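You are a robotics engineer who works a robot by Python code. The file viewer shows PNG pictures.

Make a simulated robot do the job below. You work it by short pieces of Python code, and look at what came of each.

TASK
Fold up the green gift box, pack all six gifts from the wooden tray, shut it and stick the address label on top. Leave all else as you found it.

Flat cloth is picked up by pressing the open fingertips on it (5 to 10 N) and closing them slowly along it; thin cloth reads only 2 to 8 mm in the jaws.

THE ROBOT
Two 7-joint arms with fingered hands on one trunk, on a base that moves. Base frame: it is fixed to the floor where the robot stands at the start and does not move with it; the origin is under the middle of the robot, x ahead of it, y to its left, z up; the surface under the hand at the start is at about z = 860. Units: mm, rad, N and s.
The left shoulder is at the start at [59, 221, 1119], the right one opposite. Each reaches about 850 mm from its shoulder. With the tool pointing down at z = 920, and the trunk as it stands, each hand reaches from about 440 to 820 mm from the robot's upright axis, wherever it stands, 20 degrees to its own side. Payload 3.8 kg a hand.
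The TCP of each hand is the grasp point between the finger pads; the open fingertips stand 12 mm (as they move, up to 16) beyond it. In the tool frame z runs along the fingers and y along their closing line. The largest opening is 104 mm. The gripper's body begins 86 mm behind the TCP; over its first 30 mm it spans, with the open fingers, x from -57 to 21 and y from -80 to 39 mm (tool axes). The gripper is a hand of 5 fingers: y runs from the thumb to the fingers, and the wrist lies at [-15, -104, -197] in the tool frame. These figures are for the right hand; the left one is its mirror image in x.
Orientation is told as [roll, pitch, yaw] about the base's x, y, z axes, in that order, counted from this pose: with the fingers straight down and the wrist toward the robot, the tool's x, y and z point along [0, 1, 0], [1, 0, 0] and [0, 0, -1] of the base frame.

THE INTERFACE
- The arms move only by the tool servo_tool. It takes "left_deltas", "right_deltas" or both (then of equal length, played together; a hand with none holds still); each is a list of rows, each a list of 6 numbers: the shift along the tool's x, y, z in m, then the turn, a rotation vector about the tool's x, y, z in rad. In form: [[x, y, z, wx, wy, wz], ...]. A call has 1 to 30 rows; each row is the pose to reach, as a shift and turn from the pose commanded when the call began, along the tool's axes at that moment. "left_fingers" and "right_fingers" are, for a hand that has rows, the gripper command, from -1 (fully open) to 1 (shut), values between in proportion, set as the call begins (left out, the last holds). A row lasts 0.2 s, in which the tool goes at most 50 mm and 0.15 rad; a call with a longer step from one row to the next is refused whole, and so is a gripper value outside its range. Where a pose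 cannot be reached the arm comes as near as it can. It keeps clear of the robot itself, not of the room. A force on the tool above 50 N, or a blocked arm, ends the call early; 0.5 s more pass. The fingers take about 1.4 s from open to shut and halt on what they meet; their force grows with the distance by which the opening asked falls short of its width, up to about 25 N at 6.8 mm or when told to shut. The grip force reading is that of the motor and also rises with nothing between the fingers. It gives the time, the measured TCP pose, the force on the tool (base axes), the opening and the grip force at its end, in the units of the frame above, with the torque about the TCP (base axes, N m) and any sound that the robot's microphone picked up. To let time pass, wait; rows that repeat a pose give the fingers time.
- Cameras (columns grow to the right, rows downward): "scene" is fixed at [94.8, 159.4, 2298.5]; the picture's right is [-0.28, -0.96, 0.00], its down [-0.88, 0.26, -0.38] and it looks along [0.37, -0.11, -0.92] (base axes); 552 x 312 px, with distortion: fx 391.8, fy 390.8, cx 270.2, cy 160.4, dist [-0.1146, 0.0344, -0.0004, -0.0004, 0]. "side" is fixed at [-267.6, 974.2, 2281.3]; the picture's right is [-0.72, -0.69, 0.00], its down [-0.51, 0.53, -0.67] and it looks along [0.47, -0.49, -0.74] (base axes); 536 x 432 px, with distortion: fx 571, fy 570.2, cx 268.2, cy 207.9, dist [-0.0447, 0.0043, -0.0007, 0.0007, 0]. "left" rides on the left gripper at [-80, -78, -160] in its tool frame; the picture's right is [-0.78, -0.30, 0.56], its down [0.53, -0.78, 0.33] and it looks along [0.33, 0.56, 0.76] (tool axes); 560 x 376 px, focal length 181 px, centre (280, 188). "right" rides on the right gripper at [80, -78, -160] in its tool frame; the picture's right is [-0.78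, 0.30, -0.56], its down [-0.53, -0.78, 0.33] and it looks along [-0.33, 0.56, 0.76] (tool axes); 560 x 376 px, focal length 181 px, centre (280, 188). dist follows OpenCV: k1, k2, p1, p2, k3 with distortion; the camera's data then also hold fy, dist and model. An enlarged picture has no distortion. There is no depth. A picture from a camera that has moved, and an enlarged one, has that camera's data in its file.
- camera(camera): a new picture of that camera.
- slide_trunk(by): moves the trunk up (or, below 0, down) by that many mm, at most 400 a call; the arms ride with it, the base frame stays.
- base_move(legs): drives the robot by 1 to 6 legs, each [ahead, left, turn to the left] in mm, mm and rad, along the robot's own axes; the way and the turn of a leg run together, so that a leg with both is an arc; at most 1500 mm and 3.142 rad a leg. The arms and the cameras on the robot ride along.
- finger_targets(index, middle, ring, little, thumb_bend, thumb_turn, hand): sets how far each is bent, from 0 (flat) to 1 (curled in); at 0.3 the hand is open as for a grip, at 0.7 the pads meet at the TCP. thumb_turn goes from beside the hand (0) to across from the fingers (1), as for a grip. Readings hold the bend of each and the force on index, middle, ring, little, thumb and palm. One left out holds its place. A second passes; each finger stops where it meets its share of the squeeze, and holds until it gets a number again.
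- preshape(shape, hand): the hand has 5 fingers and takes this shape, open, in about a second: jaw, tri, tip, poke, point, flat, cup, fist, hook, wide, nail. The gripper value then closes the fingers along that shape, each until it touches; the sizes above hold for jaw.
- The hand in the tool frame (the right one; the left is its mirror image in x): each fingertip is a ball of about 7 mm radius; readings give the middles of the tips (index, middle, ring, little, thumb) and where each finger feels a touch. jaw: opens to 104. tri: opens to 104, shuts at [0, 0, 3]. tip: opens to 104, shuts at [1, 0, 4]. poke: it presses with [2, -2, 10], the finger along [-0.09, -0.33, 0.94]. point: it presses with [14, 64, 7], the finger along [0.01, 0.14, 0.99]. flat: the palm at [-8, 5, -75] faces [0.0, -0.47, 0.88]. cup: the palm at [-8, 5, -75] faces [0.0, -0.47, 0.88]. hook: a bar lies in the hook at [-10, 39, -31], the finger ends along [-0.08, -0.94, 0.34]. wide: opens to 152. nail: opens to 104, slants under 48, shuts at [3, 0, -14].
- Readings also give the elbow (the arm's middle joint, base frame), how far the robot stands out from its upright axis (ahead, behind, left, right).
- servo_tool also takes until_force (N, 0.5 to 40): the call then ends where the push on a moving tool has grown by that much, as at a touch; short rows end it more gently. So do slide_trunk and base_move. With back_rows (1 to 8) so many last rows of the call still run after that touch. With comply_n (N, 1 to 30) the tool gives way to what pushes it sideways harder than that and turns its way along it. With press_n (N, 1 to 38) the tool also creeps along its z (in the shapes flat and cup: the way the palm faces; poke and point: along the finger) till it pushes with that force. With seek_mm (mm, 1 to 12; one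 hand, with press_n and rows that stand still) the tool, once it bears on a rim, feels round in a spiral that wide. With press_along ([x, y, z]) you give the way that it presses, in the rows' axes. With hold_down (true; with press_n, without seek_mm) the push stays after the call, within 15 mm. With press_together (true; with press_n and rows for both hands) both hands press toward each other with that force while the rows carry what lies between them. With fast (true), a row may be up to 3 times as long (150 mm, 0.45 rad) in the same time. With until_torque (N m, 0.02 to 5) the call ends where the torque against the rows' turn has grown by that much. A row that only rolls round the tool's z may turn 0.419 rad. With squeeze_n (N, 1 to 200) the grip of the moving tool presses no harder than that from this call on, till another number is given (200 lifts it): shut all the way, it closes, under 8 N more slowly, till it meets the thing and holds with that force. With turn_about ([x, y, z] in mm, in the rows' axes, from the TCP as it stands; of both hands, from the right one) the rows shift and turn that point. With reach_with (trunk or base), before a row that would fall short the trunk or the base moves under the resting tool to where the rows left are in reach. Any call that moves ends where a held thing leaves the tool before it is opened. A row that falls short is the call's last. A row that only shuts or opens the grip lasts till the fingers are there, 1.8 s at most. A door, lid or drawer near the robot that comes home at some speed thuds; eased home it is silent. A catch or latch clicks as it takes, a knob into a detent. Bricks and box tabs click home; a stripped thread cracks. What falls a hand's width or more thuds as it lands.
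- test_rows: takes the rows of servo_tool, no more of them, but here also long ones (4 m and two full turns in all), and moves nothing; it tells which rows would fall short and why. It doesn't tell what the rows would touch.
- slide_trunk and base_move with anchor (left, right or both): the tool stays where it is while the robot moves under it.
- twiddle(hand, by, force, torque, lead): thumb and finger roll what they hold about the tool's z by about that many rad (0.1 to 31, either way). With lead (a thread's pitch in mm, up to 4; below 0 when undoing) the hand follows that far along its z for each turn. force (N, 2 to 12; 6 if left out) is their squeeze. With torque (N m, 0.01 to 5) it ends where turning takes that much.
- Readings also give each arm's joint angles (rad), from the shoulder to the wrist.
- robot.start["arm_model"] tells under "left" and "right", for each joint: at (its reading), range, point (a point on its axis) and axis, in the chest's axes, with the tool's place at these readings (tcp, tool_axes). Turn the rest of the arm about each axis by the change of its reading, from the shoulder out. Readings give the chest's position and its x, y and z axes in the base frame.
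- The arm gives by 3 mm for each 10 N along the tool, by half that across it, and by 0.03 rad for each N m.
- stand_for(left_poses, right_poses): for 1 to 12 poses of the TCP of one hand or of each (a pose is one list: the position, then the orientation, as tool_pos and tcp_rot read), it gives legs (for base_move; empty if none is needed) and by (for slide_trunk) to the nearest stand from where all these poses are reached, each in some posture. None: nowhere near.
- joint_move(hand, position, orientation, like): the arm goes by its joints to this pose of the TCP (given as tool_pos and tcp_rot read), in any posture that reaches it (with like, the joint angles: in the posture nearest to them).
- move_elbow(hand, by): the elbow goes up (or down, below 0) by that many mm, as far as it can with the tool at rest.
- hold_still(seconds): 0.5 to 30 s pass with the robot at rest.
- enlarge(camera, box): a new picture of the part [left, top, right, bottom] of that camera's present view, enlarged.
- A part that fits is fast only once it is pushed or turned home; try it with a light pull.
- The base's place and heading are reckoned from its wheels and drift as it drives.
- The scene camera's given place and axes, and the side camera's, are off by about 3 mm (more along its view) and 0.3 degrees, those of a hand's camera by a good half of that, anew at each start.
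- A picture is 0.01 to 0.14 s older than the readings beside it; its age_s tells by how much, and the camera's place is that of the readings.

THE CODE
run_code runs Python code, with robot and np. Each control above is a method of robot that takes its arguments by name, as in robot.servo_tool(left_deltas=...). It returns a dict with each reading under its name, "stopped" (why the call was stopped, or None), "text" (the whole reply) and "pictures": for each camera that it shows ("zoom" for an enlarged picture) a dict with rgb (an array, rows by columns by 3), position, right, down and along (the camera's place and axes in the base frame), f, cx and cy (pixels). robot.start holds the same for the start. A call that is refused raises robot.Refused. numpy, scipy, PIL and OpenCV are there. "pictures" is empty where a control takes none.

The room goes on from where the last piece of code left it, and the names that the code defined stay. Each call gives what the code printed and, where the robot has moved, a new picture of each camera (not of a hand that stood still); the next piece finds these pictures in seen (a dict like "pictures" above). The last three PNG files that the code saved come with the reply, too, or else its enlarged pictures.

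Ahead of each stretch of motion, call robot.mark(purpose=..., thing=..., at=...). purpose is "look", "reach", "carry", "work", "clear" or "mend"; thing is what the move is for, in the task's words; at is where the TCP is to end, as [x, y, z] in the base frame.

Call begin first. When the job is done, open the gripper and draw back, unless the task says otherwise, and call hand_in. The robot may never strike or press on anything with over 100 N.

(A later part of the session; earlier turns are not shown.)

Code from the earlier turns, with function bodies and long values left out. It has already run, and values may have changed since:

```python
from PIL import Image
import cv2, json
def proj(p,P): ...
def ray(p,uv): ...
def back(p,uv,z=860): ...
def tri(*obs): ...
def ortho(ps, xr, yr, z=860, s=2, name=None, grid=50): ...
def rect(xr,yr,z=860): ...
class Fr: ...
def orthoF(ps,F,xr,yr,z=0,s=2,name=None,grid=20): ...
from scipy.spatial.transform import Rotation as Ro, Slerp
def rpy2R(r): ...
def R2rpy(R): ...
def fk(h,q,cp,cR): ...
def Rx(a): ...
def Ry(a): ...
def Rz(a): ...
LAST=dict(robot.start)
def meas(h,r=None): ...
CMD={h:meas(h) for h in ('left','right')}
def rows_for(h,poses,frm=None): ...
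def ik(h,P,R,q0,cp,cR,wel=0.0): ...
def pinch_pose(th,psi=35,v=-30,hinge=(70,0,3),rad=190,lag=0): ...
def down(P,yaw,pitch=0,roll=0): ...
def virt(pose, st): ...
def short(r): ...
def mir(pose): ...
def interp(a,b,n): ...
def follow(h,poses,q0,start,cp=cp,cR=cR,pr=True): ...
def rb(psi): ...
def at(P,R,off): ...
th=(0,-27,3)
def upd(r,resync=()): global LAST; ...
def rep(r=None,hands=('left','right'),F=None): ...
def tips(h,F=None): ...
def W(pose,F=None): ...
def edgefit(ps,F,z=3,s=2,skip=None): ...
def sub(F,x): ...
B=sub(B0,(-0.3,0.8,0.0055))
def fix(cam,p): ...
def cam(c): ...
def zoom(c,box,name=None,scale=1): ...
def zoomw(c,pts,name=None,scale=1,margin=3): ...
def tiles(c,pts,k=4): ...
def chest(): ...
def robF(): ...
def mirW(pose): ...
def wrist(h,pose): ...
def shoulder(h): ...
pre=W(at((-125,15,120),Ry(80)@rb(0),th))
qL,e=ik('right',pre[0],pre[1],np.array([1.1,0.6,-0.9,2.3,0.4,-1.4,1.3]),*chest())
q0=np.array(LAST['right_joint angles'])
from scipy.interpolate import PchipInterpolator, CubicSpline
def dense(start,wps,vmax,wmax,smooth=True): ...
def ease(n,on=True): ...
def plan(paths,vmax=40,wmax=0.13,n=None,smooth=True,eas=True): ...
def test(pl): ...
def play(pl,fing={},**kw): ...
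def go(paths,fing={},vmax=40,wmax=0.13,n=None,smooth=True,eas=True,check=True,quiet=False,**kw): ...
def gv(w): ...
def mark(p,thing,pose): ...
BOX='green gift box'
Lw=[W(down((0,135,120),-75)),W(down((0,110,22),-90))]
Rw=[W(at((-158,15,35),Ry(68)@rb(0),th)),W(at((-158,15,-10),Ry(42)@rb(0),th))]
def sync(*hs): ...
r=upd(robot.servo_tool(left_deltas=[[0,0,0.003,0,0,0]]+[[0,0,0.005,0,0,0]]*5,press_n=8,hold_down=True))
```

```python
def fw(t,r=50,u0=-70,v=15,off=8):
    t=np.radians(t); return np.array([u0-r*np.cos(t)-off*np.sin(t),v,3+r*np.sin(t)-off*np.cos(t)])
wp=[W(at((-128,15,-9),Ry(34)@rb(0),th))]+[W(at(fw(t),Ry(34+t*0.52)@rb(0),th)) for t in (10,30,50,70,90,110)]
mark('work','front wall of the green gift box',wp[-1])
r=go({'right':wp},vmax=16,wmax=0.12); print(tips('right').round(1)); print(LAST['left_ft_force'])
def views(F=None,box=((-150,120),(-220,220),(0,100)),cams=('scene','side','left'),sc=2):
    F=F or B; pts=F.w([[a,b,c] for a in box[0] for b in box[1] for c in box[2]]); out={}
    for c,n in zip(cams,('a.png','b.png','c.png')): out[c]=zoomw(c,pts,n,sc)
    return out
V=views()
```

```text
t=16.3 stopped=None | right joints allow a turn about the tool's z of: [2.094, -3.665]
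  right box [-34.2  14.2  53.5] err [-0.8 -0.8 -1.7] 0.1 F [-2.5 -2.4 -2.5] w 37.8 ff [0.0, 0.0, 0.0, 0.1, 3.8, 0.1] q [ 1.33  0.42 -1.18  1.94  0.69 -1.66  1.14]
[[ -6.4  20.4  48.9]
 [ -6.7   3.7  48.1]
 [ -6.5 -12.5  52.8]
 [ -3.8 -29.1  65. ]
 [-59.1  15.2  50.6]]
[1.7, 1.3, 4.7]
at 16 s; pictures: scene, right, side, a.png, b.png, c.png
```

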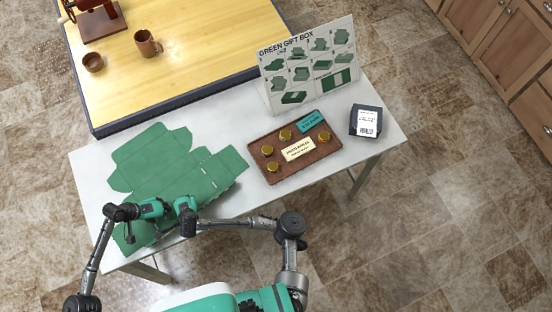

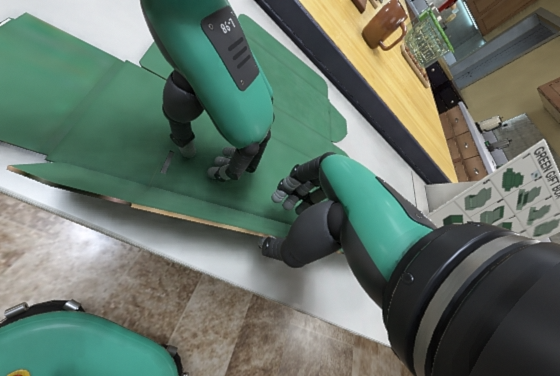

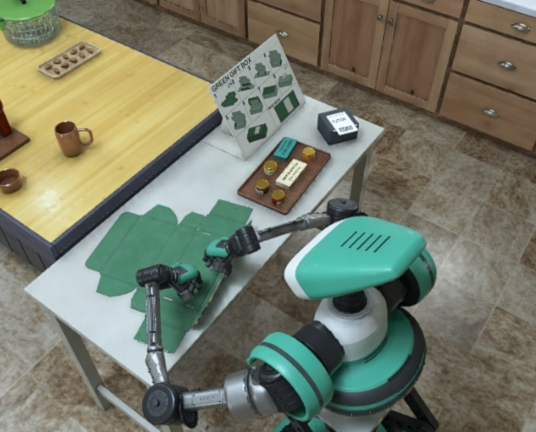

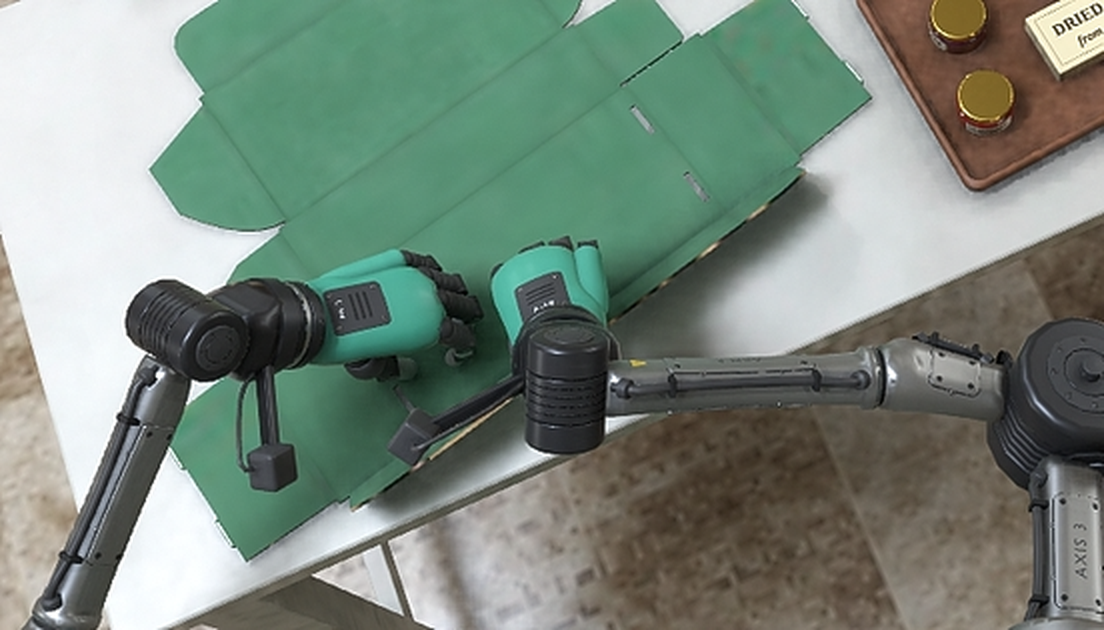

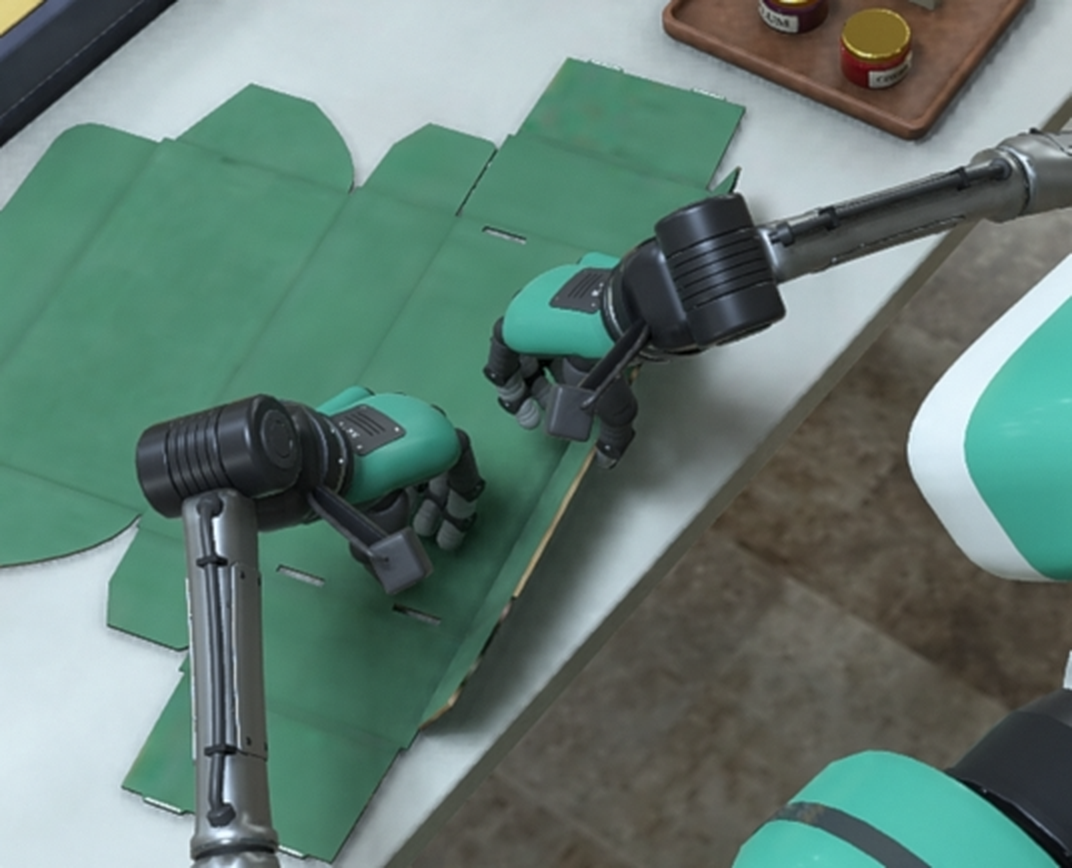

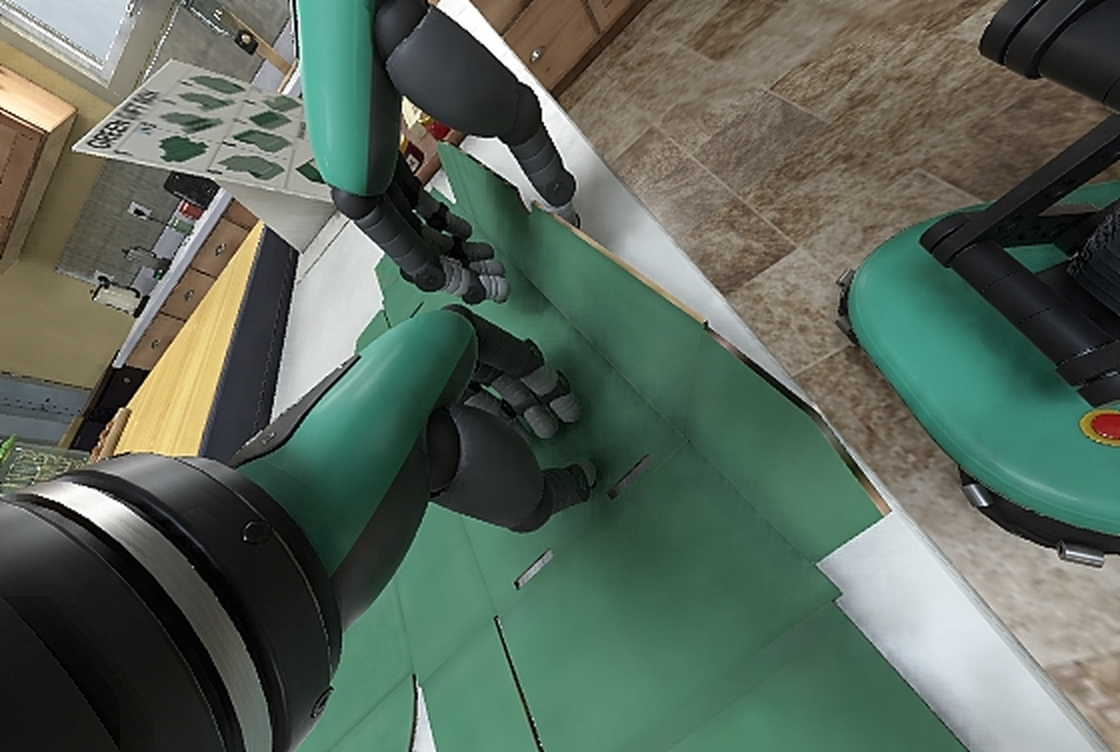

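```python
def refit(F,c='scene',it=3,k=4,ps=None):
    ps=ps or tiles(c,F.w(rect((-160,360),(-330,330),0)),k)
    for i in range(it):
        x,n,e=edgefit(ps,F,z=3.5); F=sub(F,x)
    print(c,'fit',TB.l(F.o).round(1),round(np.degrees(F.a-TB.a),2),n,e,x); return F
TB=B   # table frame: where the blank lay at first (table edge at u=-103)
def H(axis,pt,deg):
    R=Ro.from_rotvec(np.array(axis,float)*np.radians(deg)).as_matrix(); T=np.eye(4); T[:3,:3]=R; T[:3,3]=np.array(pt)-R@np.array(pt,float); return T
ZH=2.7
def model(a):
    g=lambda k:a.get(k,0); out={}
    I=H((0,1,0),(g('pivot'),0,ZH),g('tilt')); I[2,3]+=g('lift')
    def add(n,T,poly): out[n]=(np.c_[np.array(poly,float),np.full(len(poly),ZH),np.ones(len(poly))]@T.T)[:,:3]
    add('base',I,[(-70,-140.5),(-70,140.5),(70,140.5),(70,-140.5)])
    TF=I@H((0,1,0),(-70,0,ZH),g('f')); add('f',TF,[(-70,-138),(-141,-138),(-141,138),(-70,138)])
    TK=I@H((0,-1,0),(70,0,ZH),g('b')); add('b',TK,[(70,-138),(141,-138),(141,138),(70,138)])
    TL=TK@H((0,-1,0),(141,0,ZH),g('lid')); add('lid',TL,[(141,-130),(275.5,-130),(275.5,130),(141,130)])
    add('tuck',TL@H((0,-1,0),(275.5,0,ZH),g('tuck')),[(275.5,-125),(320,-125),(334,-119),(340,-105),(340,105),(334,119),(320,125),(275.5,125)])
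    for s,n in ((1,'L'),(-1,'R')):
        ear=[(72.5,138),(72.5,199),(76,202.5),(123,202.5),(136.5,178),(139,138)]
        add('ef'+n,TF@H((s,0,0),(0,138*s,ZH),g('ef'+n)),[(-u,v*s) for u,v in ear])
        add('eb'+n,TK@H((s,0,0),(0,138*s,ZH),g('eb'+n)),[(u,v*s) for u,v in ear])
        add('fl'+n,TL@H((s,0,0),(0,130*s,ZH),g('fl'+n)),[(u,v*s) for u,v in [(142.5,130),(146,145),(153,156),(165,167.5),(180,179),(200,191.7),(247,191.7),(269,130)]])
        T1=I@H((s,0,0),(0,140.5*s,ZH),g('o'+n)); add('o'+n,T1,[(-71,140.5*s),(-71,212.5*s),(71,212.5*s),(71,140.5*s)])
        T2=T1@H((s,0,0),(0,212.5*s,ZH),g('s'+n))@H((s,0,0),(0,218.5*s,ZH),g('i'+n)); add('i'+n,T2,[(-67,218.5*s),(-63.5,288.5*s),(63.5,288.5*s),(67,218.5*s)])
        for q in (1,-1): add('slot%s%d'%(n,q),I,[(22*q,131.5*s),(51*q,131.5*s),(51*q,136.5*s),(22*q,136.5*s)])
    return out
def overlay(p,a,F=None,name=None,sc=2,only=None,pts=None):
    F=F or B; im=np.array(Image.fromarray(p['rgb']).resize((p['rgb'].shape[1]*sc,p['rgb'].shape[0]*sc),Image.LANCZOS))
    for n,P in model(a).items():
        if only and n not in only: continue
        uv=proj(p,F.w(P))*sc-0.5
        if np.abs(uv).max()<9000: cv2.polylines(im,[np.round(uv*8).astype(np.int32)],True,(255,60,60),1,cv2.LINE_AA,3)
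    if pts is not None:
        for uv in proj(p,np.array(pts))*sc: cv2.circle(im,tuple(int(x) for x in uv),3,(255,255,0),-1)
    if name: Image.fromarray(im).save(name)
    return im
def show(a,F=None,box=((-150,120),(-220,220),(0,100)),cams=('scene','side','left'),only=None,draw=True):
    F=F or B; pts=F.w([[x,y,z] for x in box[0] for y in box[1] for z in box[2]]); out={}
    for c,n in zip(cams,('a.png','b.png','c.png')):
        out[c]=zoomw(c,pts); overlay(out[c],a if draw else {},F,n,only=only if draw else ['none'])
    return out
p=V['scene']; s1=back(p,(642/2,118/2),863.5); s2=back(p,(696/2,186/2),863.5)
ang=np.arctan2(*(s1-s2)[1::-1]); c=(s1+s2)/2+134*np.array([-np.sin(ang),np.cos(ang),0])
B=refit(Fr(c[0],c[1],ang))
V=show({'f':72},cams=('scene','side','right'))
print(tips('right').round(1),tips('left').round(1))
```

```text
scene fit [51.5 17.4  0. ] 14.95 189 0.21 [-1.3000e-03 -5.5000e-03  0.0000e+00  4.2006e+00 -7.2860e-01]
[[ -55.2   17.8   48.9]
 [ -59.8    1.8   48.1]
 [ -63.8  -14.    52.8]
 [ -65.5  -30.7   65. ]
 [-107.5   26.5   50.6]] [[-36.7  86.7  12.2]
 [-18.8  82.3  12.3]
 [ -3.1  77.6  16.3]
 [ 10.5  71.2  28.5]
 [-20.4 119.1  12.9]]
at 16 s; pictures: a.png, b.png, c.png
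```

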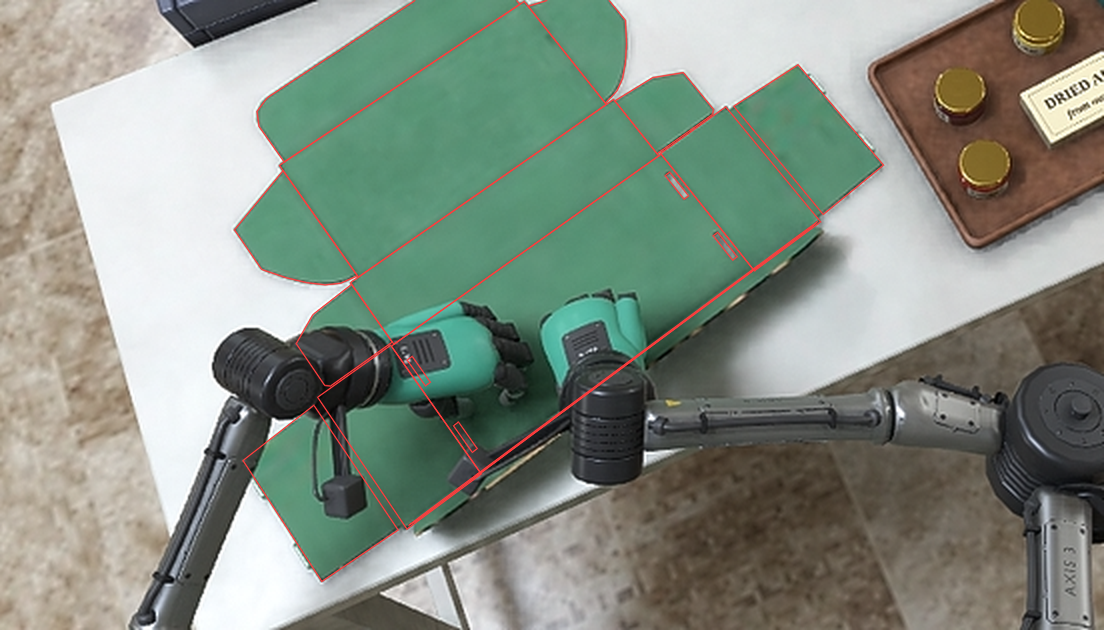

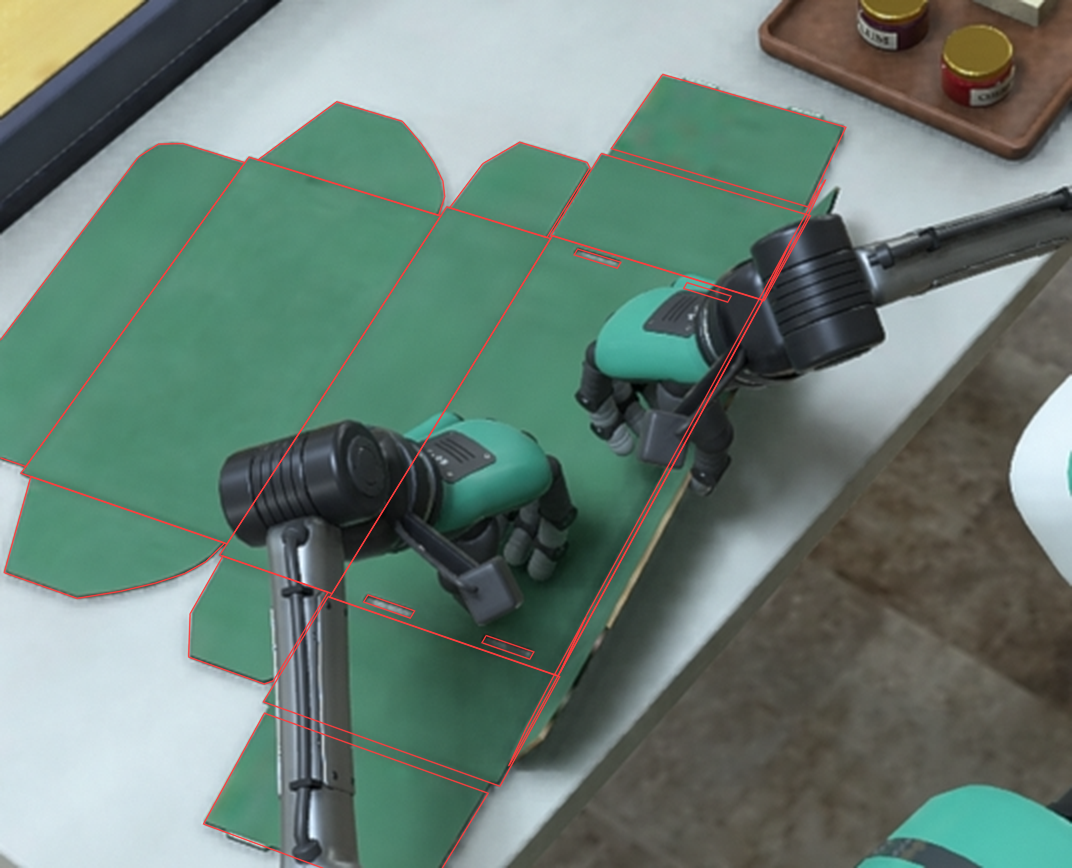

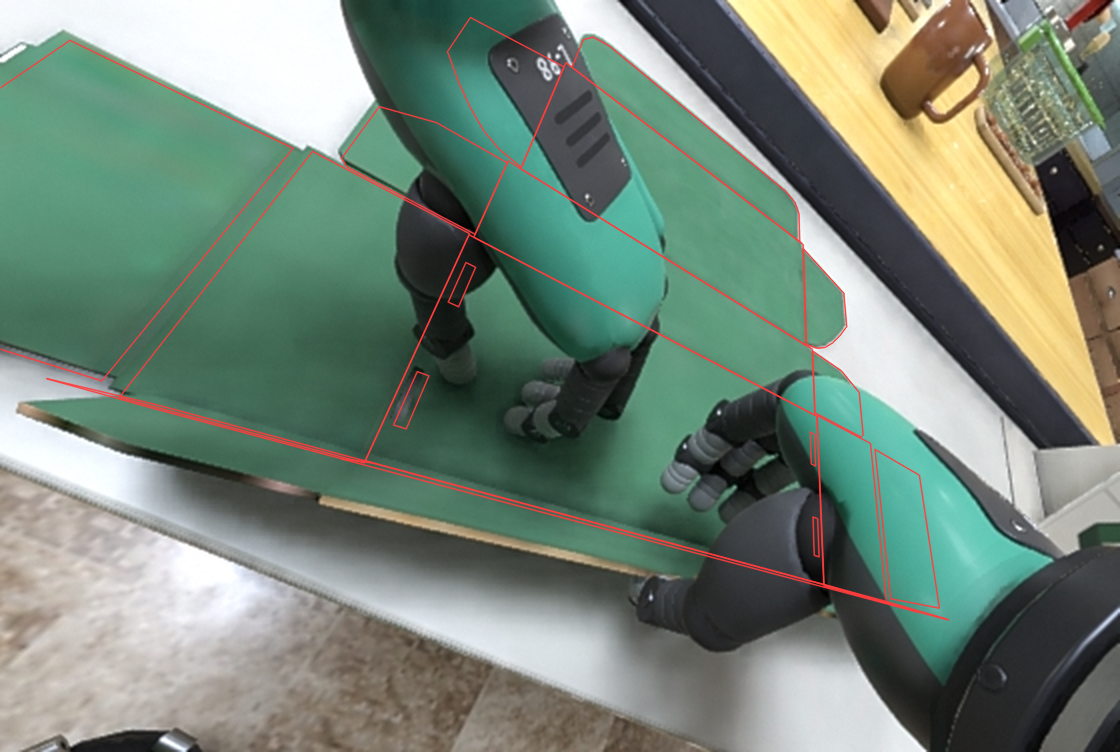

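```python
wp=[W(at(fw(38,r=56,v=22),Ry(72)@rb(0),th)),W(at(fw(22,r=52,v=-42),Ry(58)@rb(0),th))]
mark('mend','front wall of the green gift box',wp[-1])
r=go({'right':wp},vmax=25,wmax=0.13)
sync('left')
P,R=CMD['left']
mark('mend',BOX,W(down((0,66,20),-90)))
r=go({'left':[(P+[0,0,14],R),W(down((0,66,22),-90))]},{'left':-1},vmax=14,wmax=0.06,n=7)
B=refit(B)
V=show({'f':38},cams=('scene','left','right'))
print(tips('right').round(1),tips('left').round(1))
```

```text
t=19.1 stopped=None | right joints allow a turn about the tool's z of: [1.745, -0.873]
  right box [-99.6 -41.3  32.1] err [0.4 0.7 0.2] 0.4 F [ 1.1 -0.1  0.2] w 40.1 ff [0.0, 0.0, 0.0, 0.0, 0.0, 0.0] q [ 1.05  0.94 -1.26  2.3   0.02 -0.98  1.22]
t=21.0 stopped=None | left joints allow a turn about the tool's z of: [1.745, -3.491]
  left box [ 0.1 67.6 17.6] err [ 0.1  1.6 -4.4] 0.5 F [ 0.2 -0.2  0.4] w 102.8 ff [0.1, 0.0, 0.0, 0.0, 0.0, 0.0] q [ 1.13  0.65 -0.86  1.6   1.39 -1.29 -0.48]
scene fit [52.5 17.4  0. ] 15.3 193 0.22 [ 0.0239 -0.0088 -0.      2.4414 -0.2194]
[[ -74.8  -33.7   43.2]
 [ -74.6  -50.4   42.4]
 [ -77.1  -66.6   46.4]
 [ -81.5  -83.2   58.2]
 [-122.3  -40.1   15.1]] [[-7.200e+00  1.120e+01  1.430e+01]
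 [ 9.500e+00  8.700e+00  1.330e+01]
 [ 2.630e+01  6.900e+00  1.700e+01]
 [ 4.270e+01  1.040e+01  3.560e+01]
 [ 1.000e-01  1.265e+02  1.560e+01]]
at 21 s; pictures: scene, right, left, side, a.png, b.png, c.png
```

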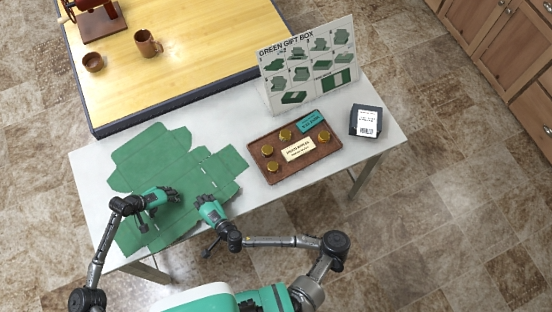

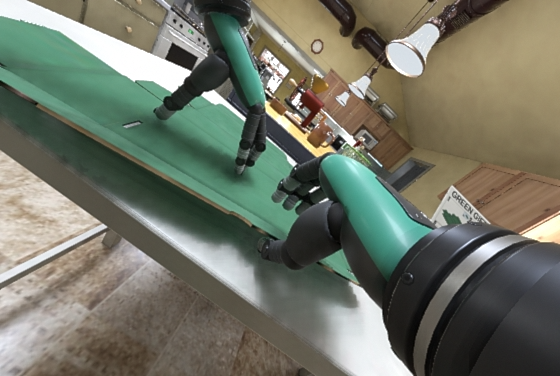

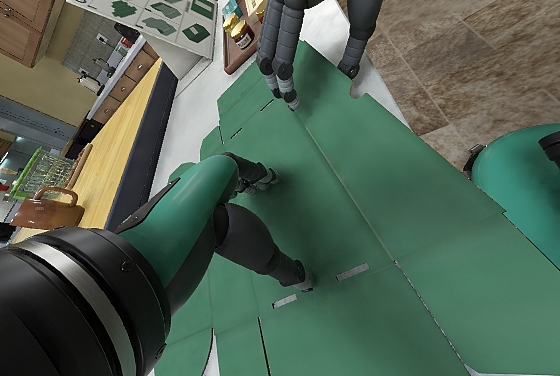

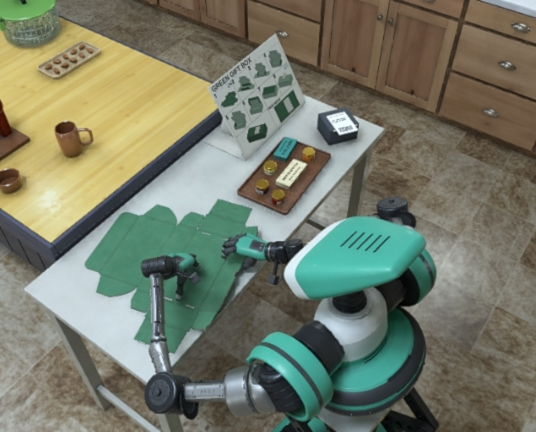

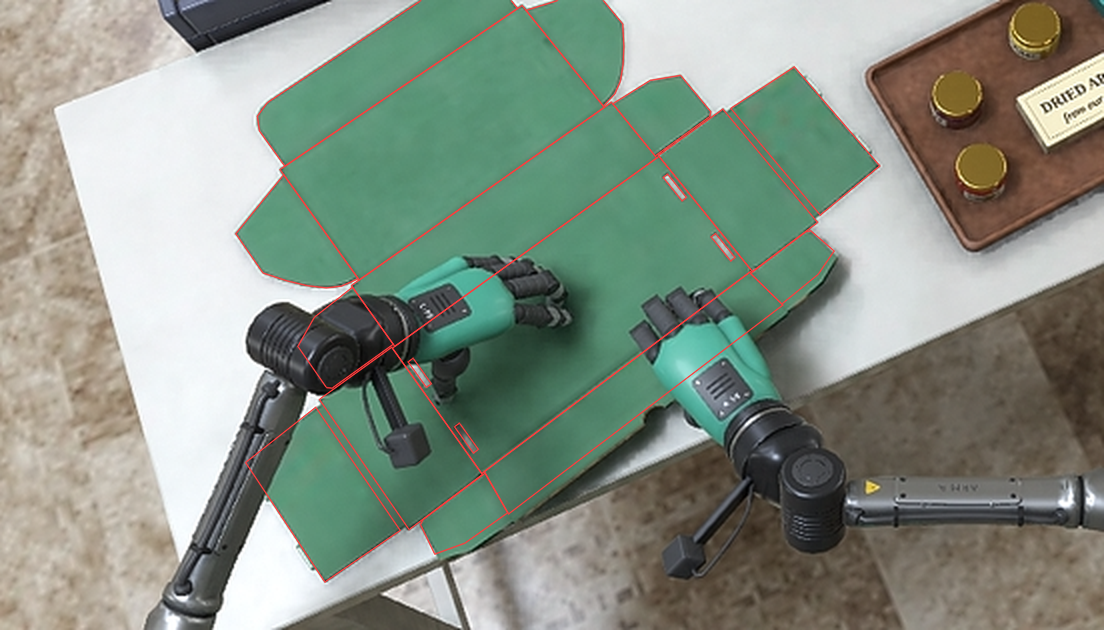

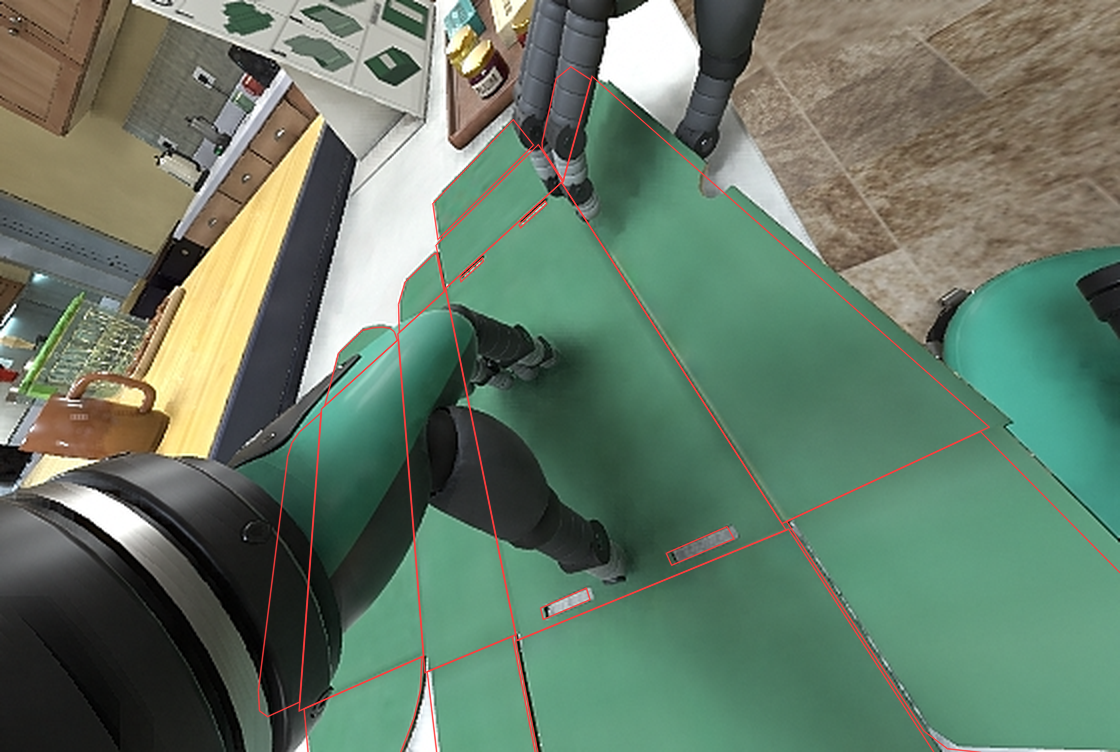

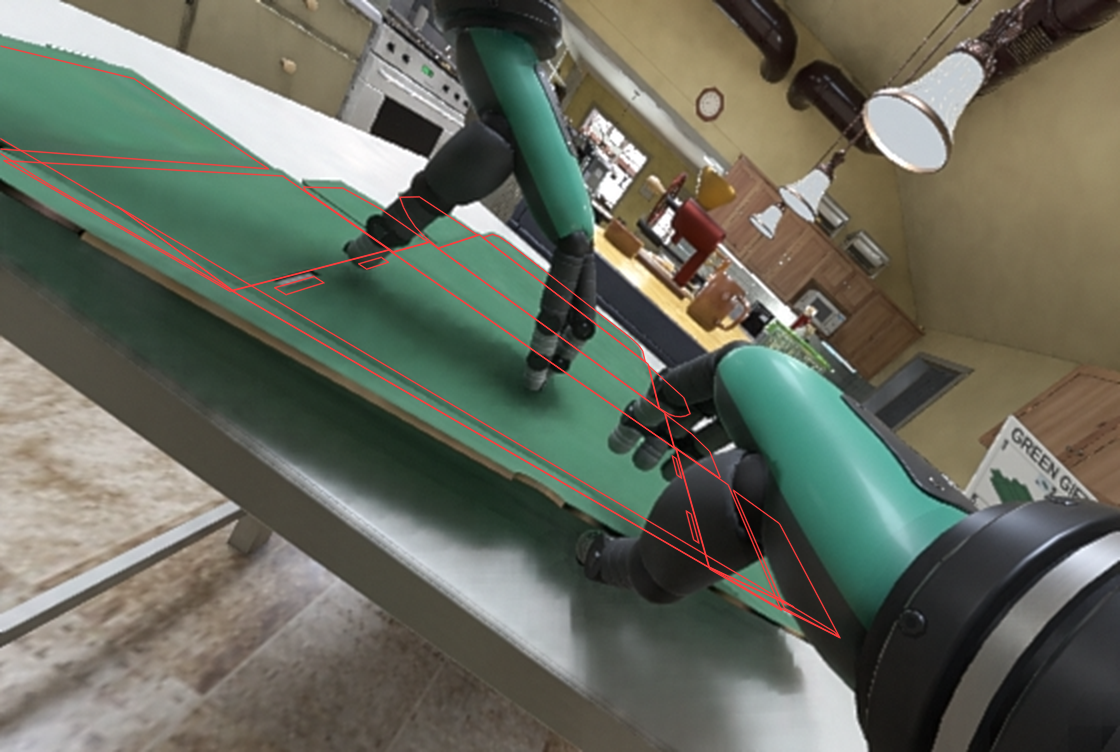

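```python
sync('left')
def pin(h,pose,N=20,thing=BOX,n=7):
    mark('work',thing,pose)
    pl=plan({h:[pose]},vmax=10,n=3,eas=False); pl[h]=pl[h]+[pl[h][-1]]*n
    r=upd(robot.servo_tool(**{h+'_deltas':rows_for(h,pl[h])},press_n=N,hold_down=True))
    P,R=meas(h); f=np.array(LAST[h+'_ft_force']); CMD[h]=(P-0.3*(f@R[:,2])*R[:,2],pose[1]); rep(r,(h,)); print(tips(h).round(1).tolist())
    return r
r=go({'left':[W(down((13,64,17),-90))]},vmax=10,quiet=True)
r=pin('left',W(down((13,64,13),-90)))
```

```text
t=24.4 stopped=None | left joints allow a turn about the tool's z of: [1.571, -3.665]
  left box [14.1 63.  13.3] err [-0.1  0.2  5.7] 2.1 F [-1.   5.8 18.7] w 102.8 ff [0.0, 16.0, 0.0, 0.0, 3.5, 0.1] q [ 1.12  0.64 -0.85  1.55  1.38 -1.24 -0.53]
[[7.9, 6.1, 11.8], [24.6, 4.7, 11.2], [41.4, 2.3, 15.6], [57.3, 6.6, 34.5], [13.7, 123.2, 8.8]]
at 24 s; pictures: scene, left, side
```

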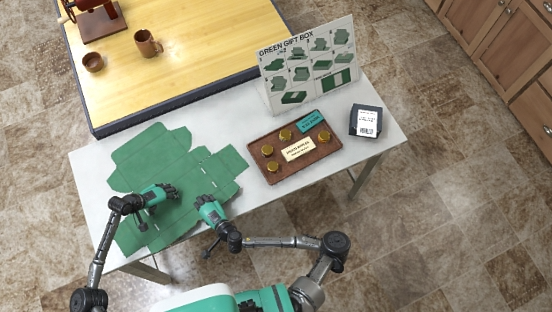

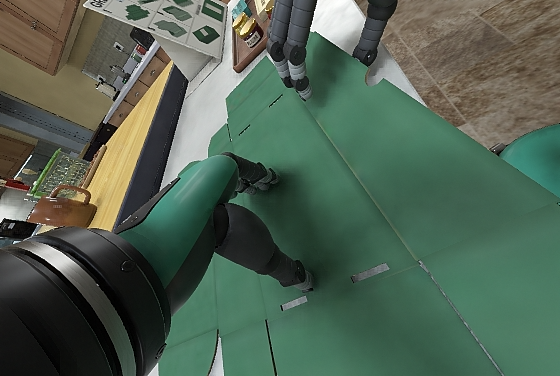

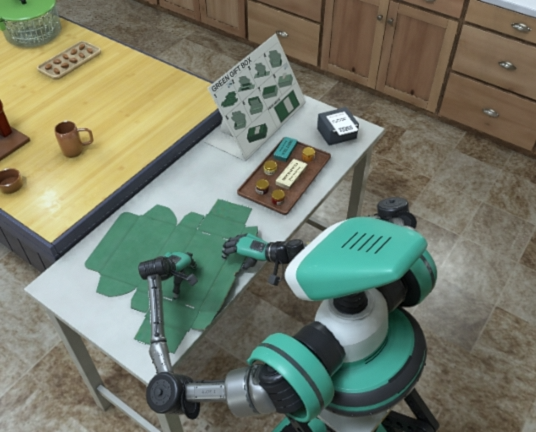

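```python
wp=[W(at(fw(t,r=54,v=-42),Ry(min(50+t*0.4,98))@rb(0),th)) for t in (40,60,80,100,115,128)]
mark('work','front wall of the green gift box',wp[-1])
r=go({'right':wp},vmax=13,wmax=0.1); rep(r,('left',))
B=refit(B)
V=show({'f':125},cams=('scene','left','right'))
print(tips('right').round(1).tolist(),tips('left').round(1).tolist())
```

```text
t=26.9 stopped=None | right joints allow a turn about the tool's z of: [1.92, -1.571]
  right box [-18.3 -41.   53.3] err [-2.4  1.   3.6] 0.2 F [-3.4 -1.4  2.5] w 38.1 ff [0.1, 0.1, 0.0, 0.0, 4.4, 0.0] q [ 1.5   0.44 -1.25  1.53  1.04 -1.37  0.64]
t=26.9 stopped=None | right joints allow a turn about the tool's z of: [1.92, -1.571]
  left box [16.5 61.8 12. ] err [ 2.3 -1.   4.4] 1.8 F [ 3.6  0.4 19.4] w 96.4 ff [0.0, 13.1, 0.0, 0.0, 7.0, 0.0] q [ 1.13  0.63 -0.85  1.54  1.36 -1.25 -0.52]
scene fit [55.9 16.2  0. ] 16.48 182 0.18 [ 8.300e-03 -2.710e-02  1.000e-04  2.823e+00 -3.647e-01]
[[5.1, -32.9, 45.4], [4.3, -49.6, 44.6], [4.8, -65.8, 49.3], [8.5, -82.5, 61.1], [-48.4, -37.7, 53.9]] [[6.9, 3.6, 11.6], [26.3, -0.2, 10.9], [41.5, 2.5, 13.8], [57.4, 6.4, 32.7], [14.4, 123.3, 9.9]]
at 32 s; pictures: scene, right, left, side, a.png, b.png, c.png
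```

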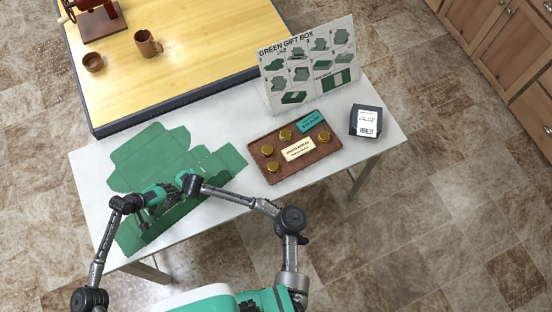

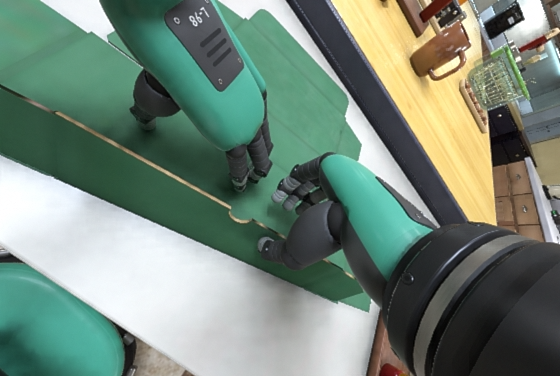

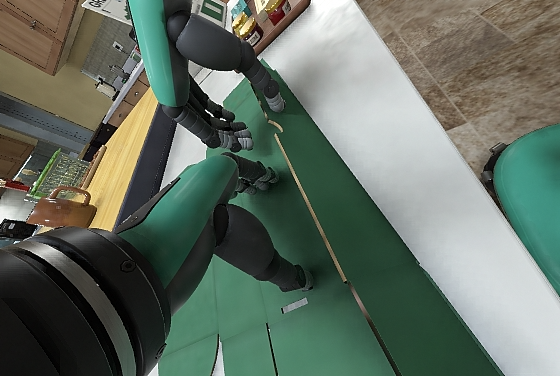

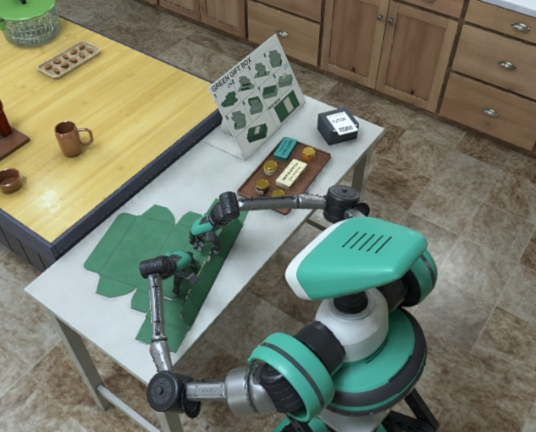

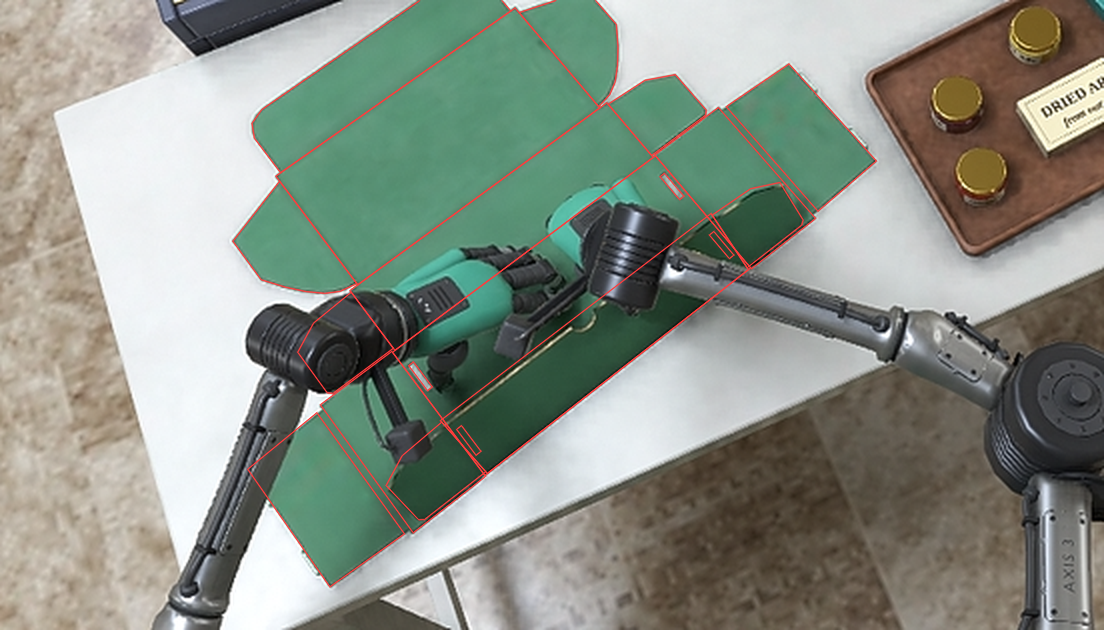

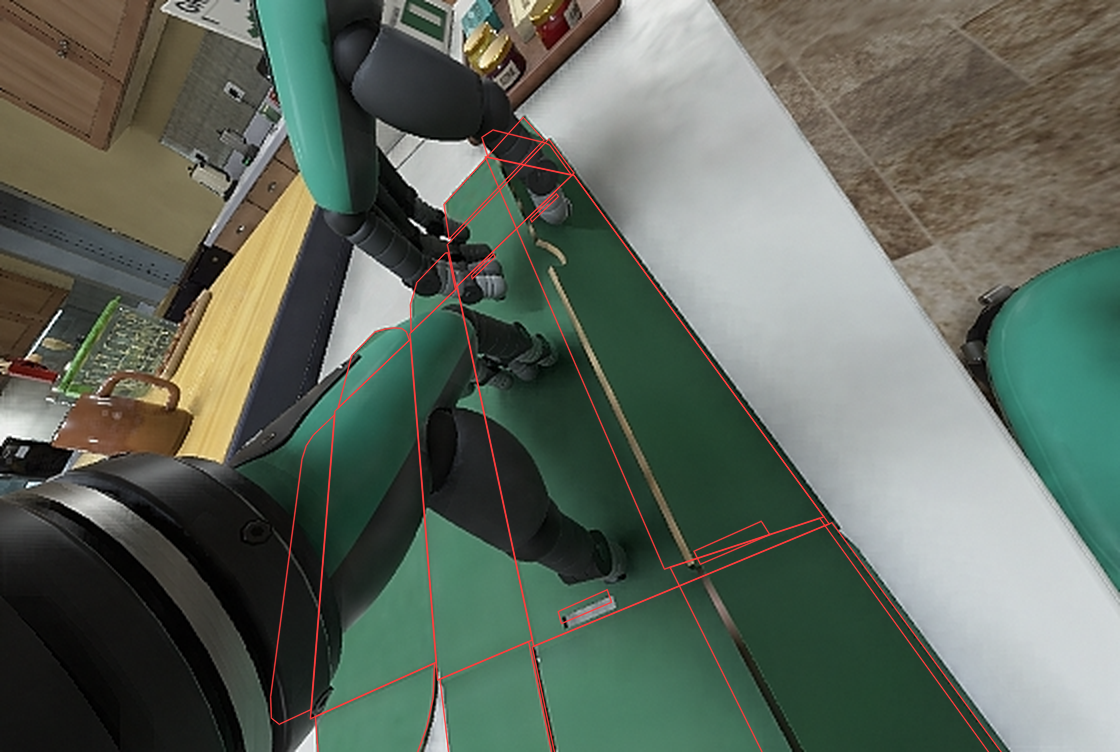

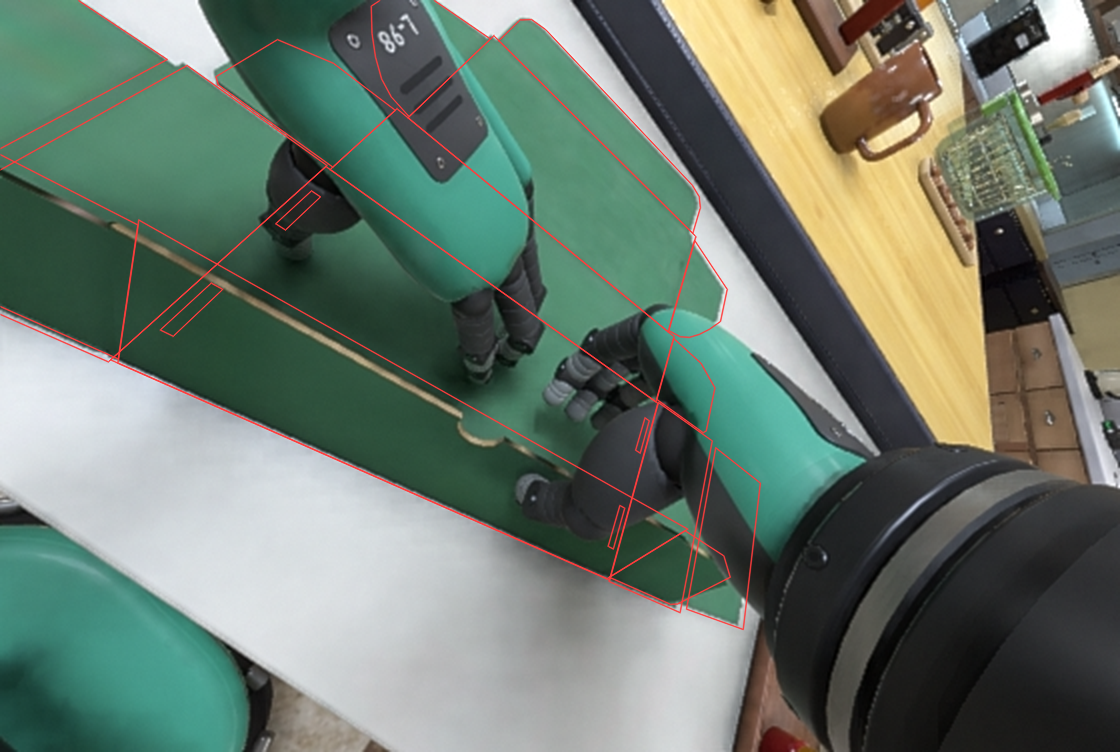

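```python
def px(p,x,y,sc=2): return (p,(x/sc,y/sc))
X,e=tri(px(V['left'],696,567),px(V['right'],112,225)); X=B.l(X); print(X.round(1),e,np.degrees(np.arctan2(X[2]-ZH,-(X[0]+70))))
wp=[W(down((-70,-38,52),0))]
mark('reach','front wall of the green gift box',wp[-1])
r=go({'right':wp},vmax=15,wmax=0.1); rep(r,('left',))
B=refit(B)
V=show({'f':88},cams=('scene','left','right'))
```

```text
[-36.4 140.5  61.3] [1.2 1.2] 119.80988305401884
t=35.3 stopped=None | right joints allow a turn about the tool's z of: [2.618, -2.618]
  right box [-69.8 -37.5  53.5] err [0.2 0.5 1.5] 0.2 F [-1.6 -0.2 -0.3] w 41.5 ff [0.0, 0.0, 0.1, 0.1, 0.7, 0.1] q [ 1.43  0.65 -1.25  1.89  0.93 -1.3   0.78]
t=35.3 stopped=None | right joints allow a turn about the tool's z of: [2.618, -2.618]
  left box [14.  63.5 12. ] err [ 1.4 -1.1  4.4] 2.0 F [ 1.7 -0.  20. ] w 92.3 ff [0.0, 14.5, 0.0, 0.0, 5.5, 0.0] q [ 1.13  0.63 -0.85  1.55  1.37 -1.25 -0.53]
scene fit [55.9 16.2  0. ] 16.49 182 0.21 [ 0.0079 -0.0127  0.      2.6773 -0.3069]
at 41 s; pictures: scene, right, side, a.png, b.png, c.png
```

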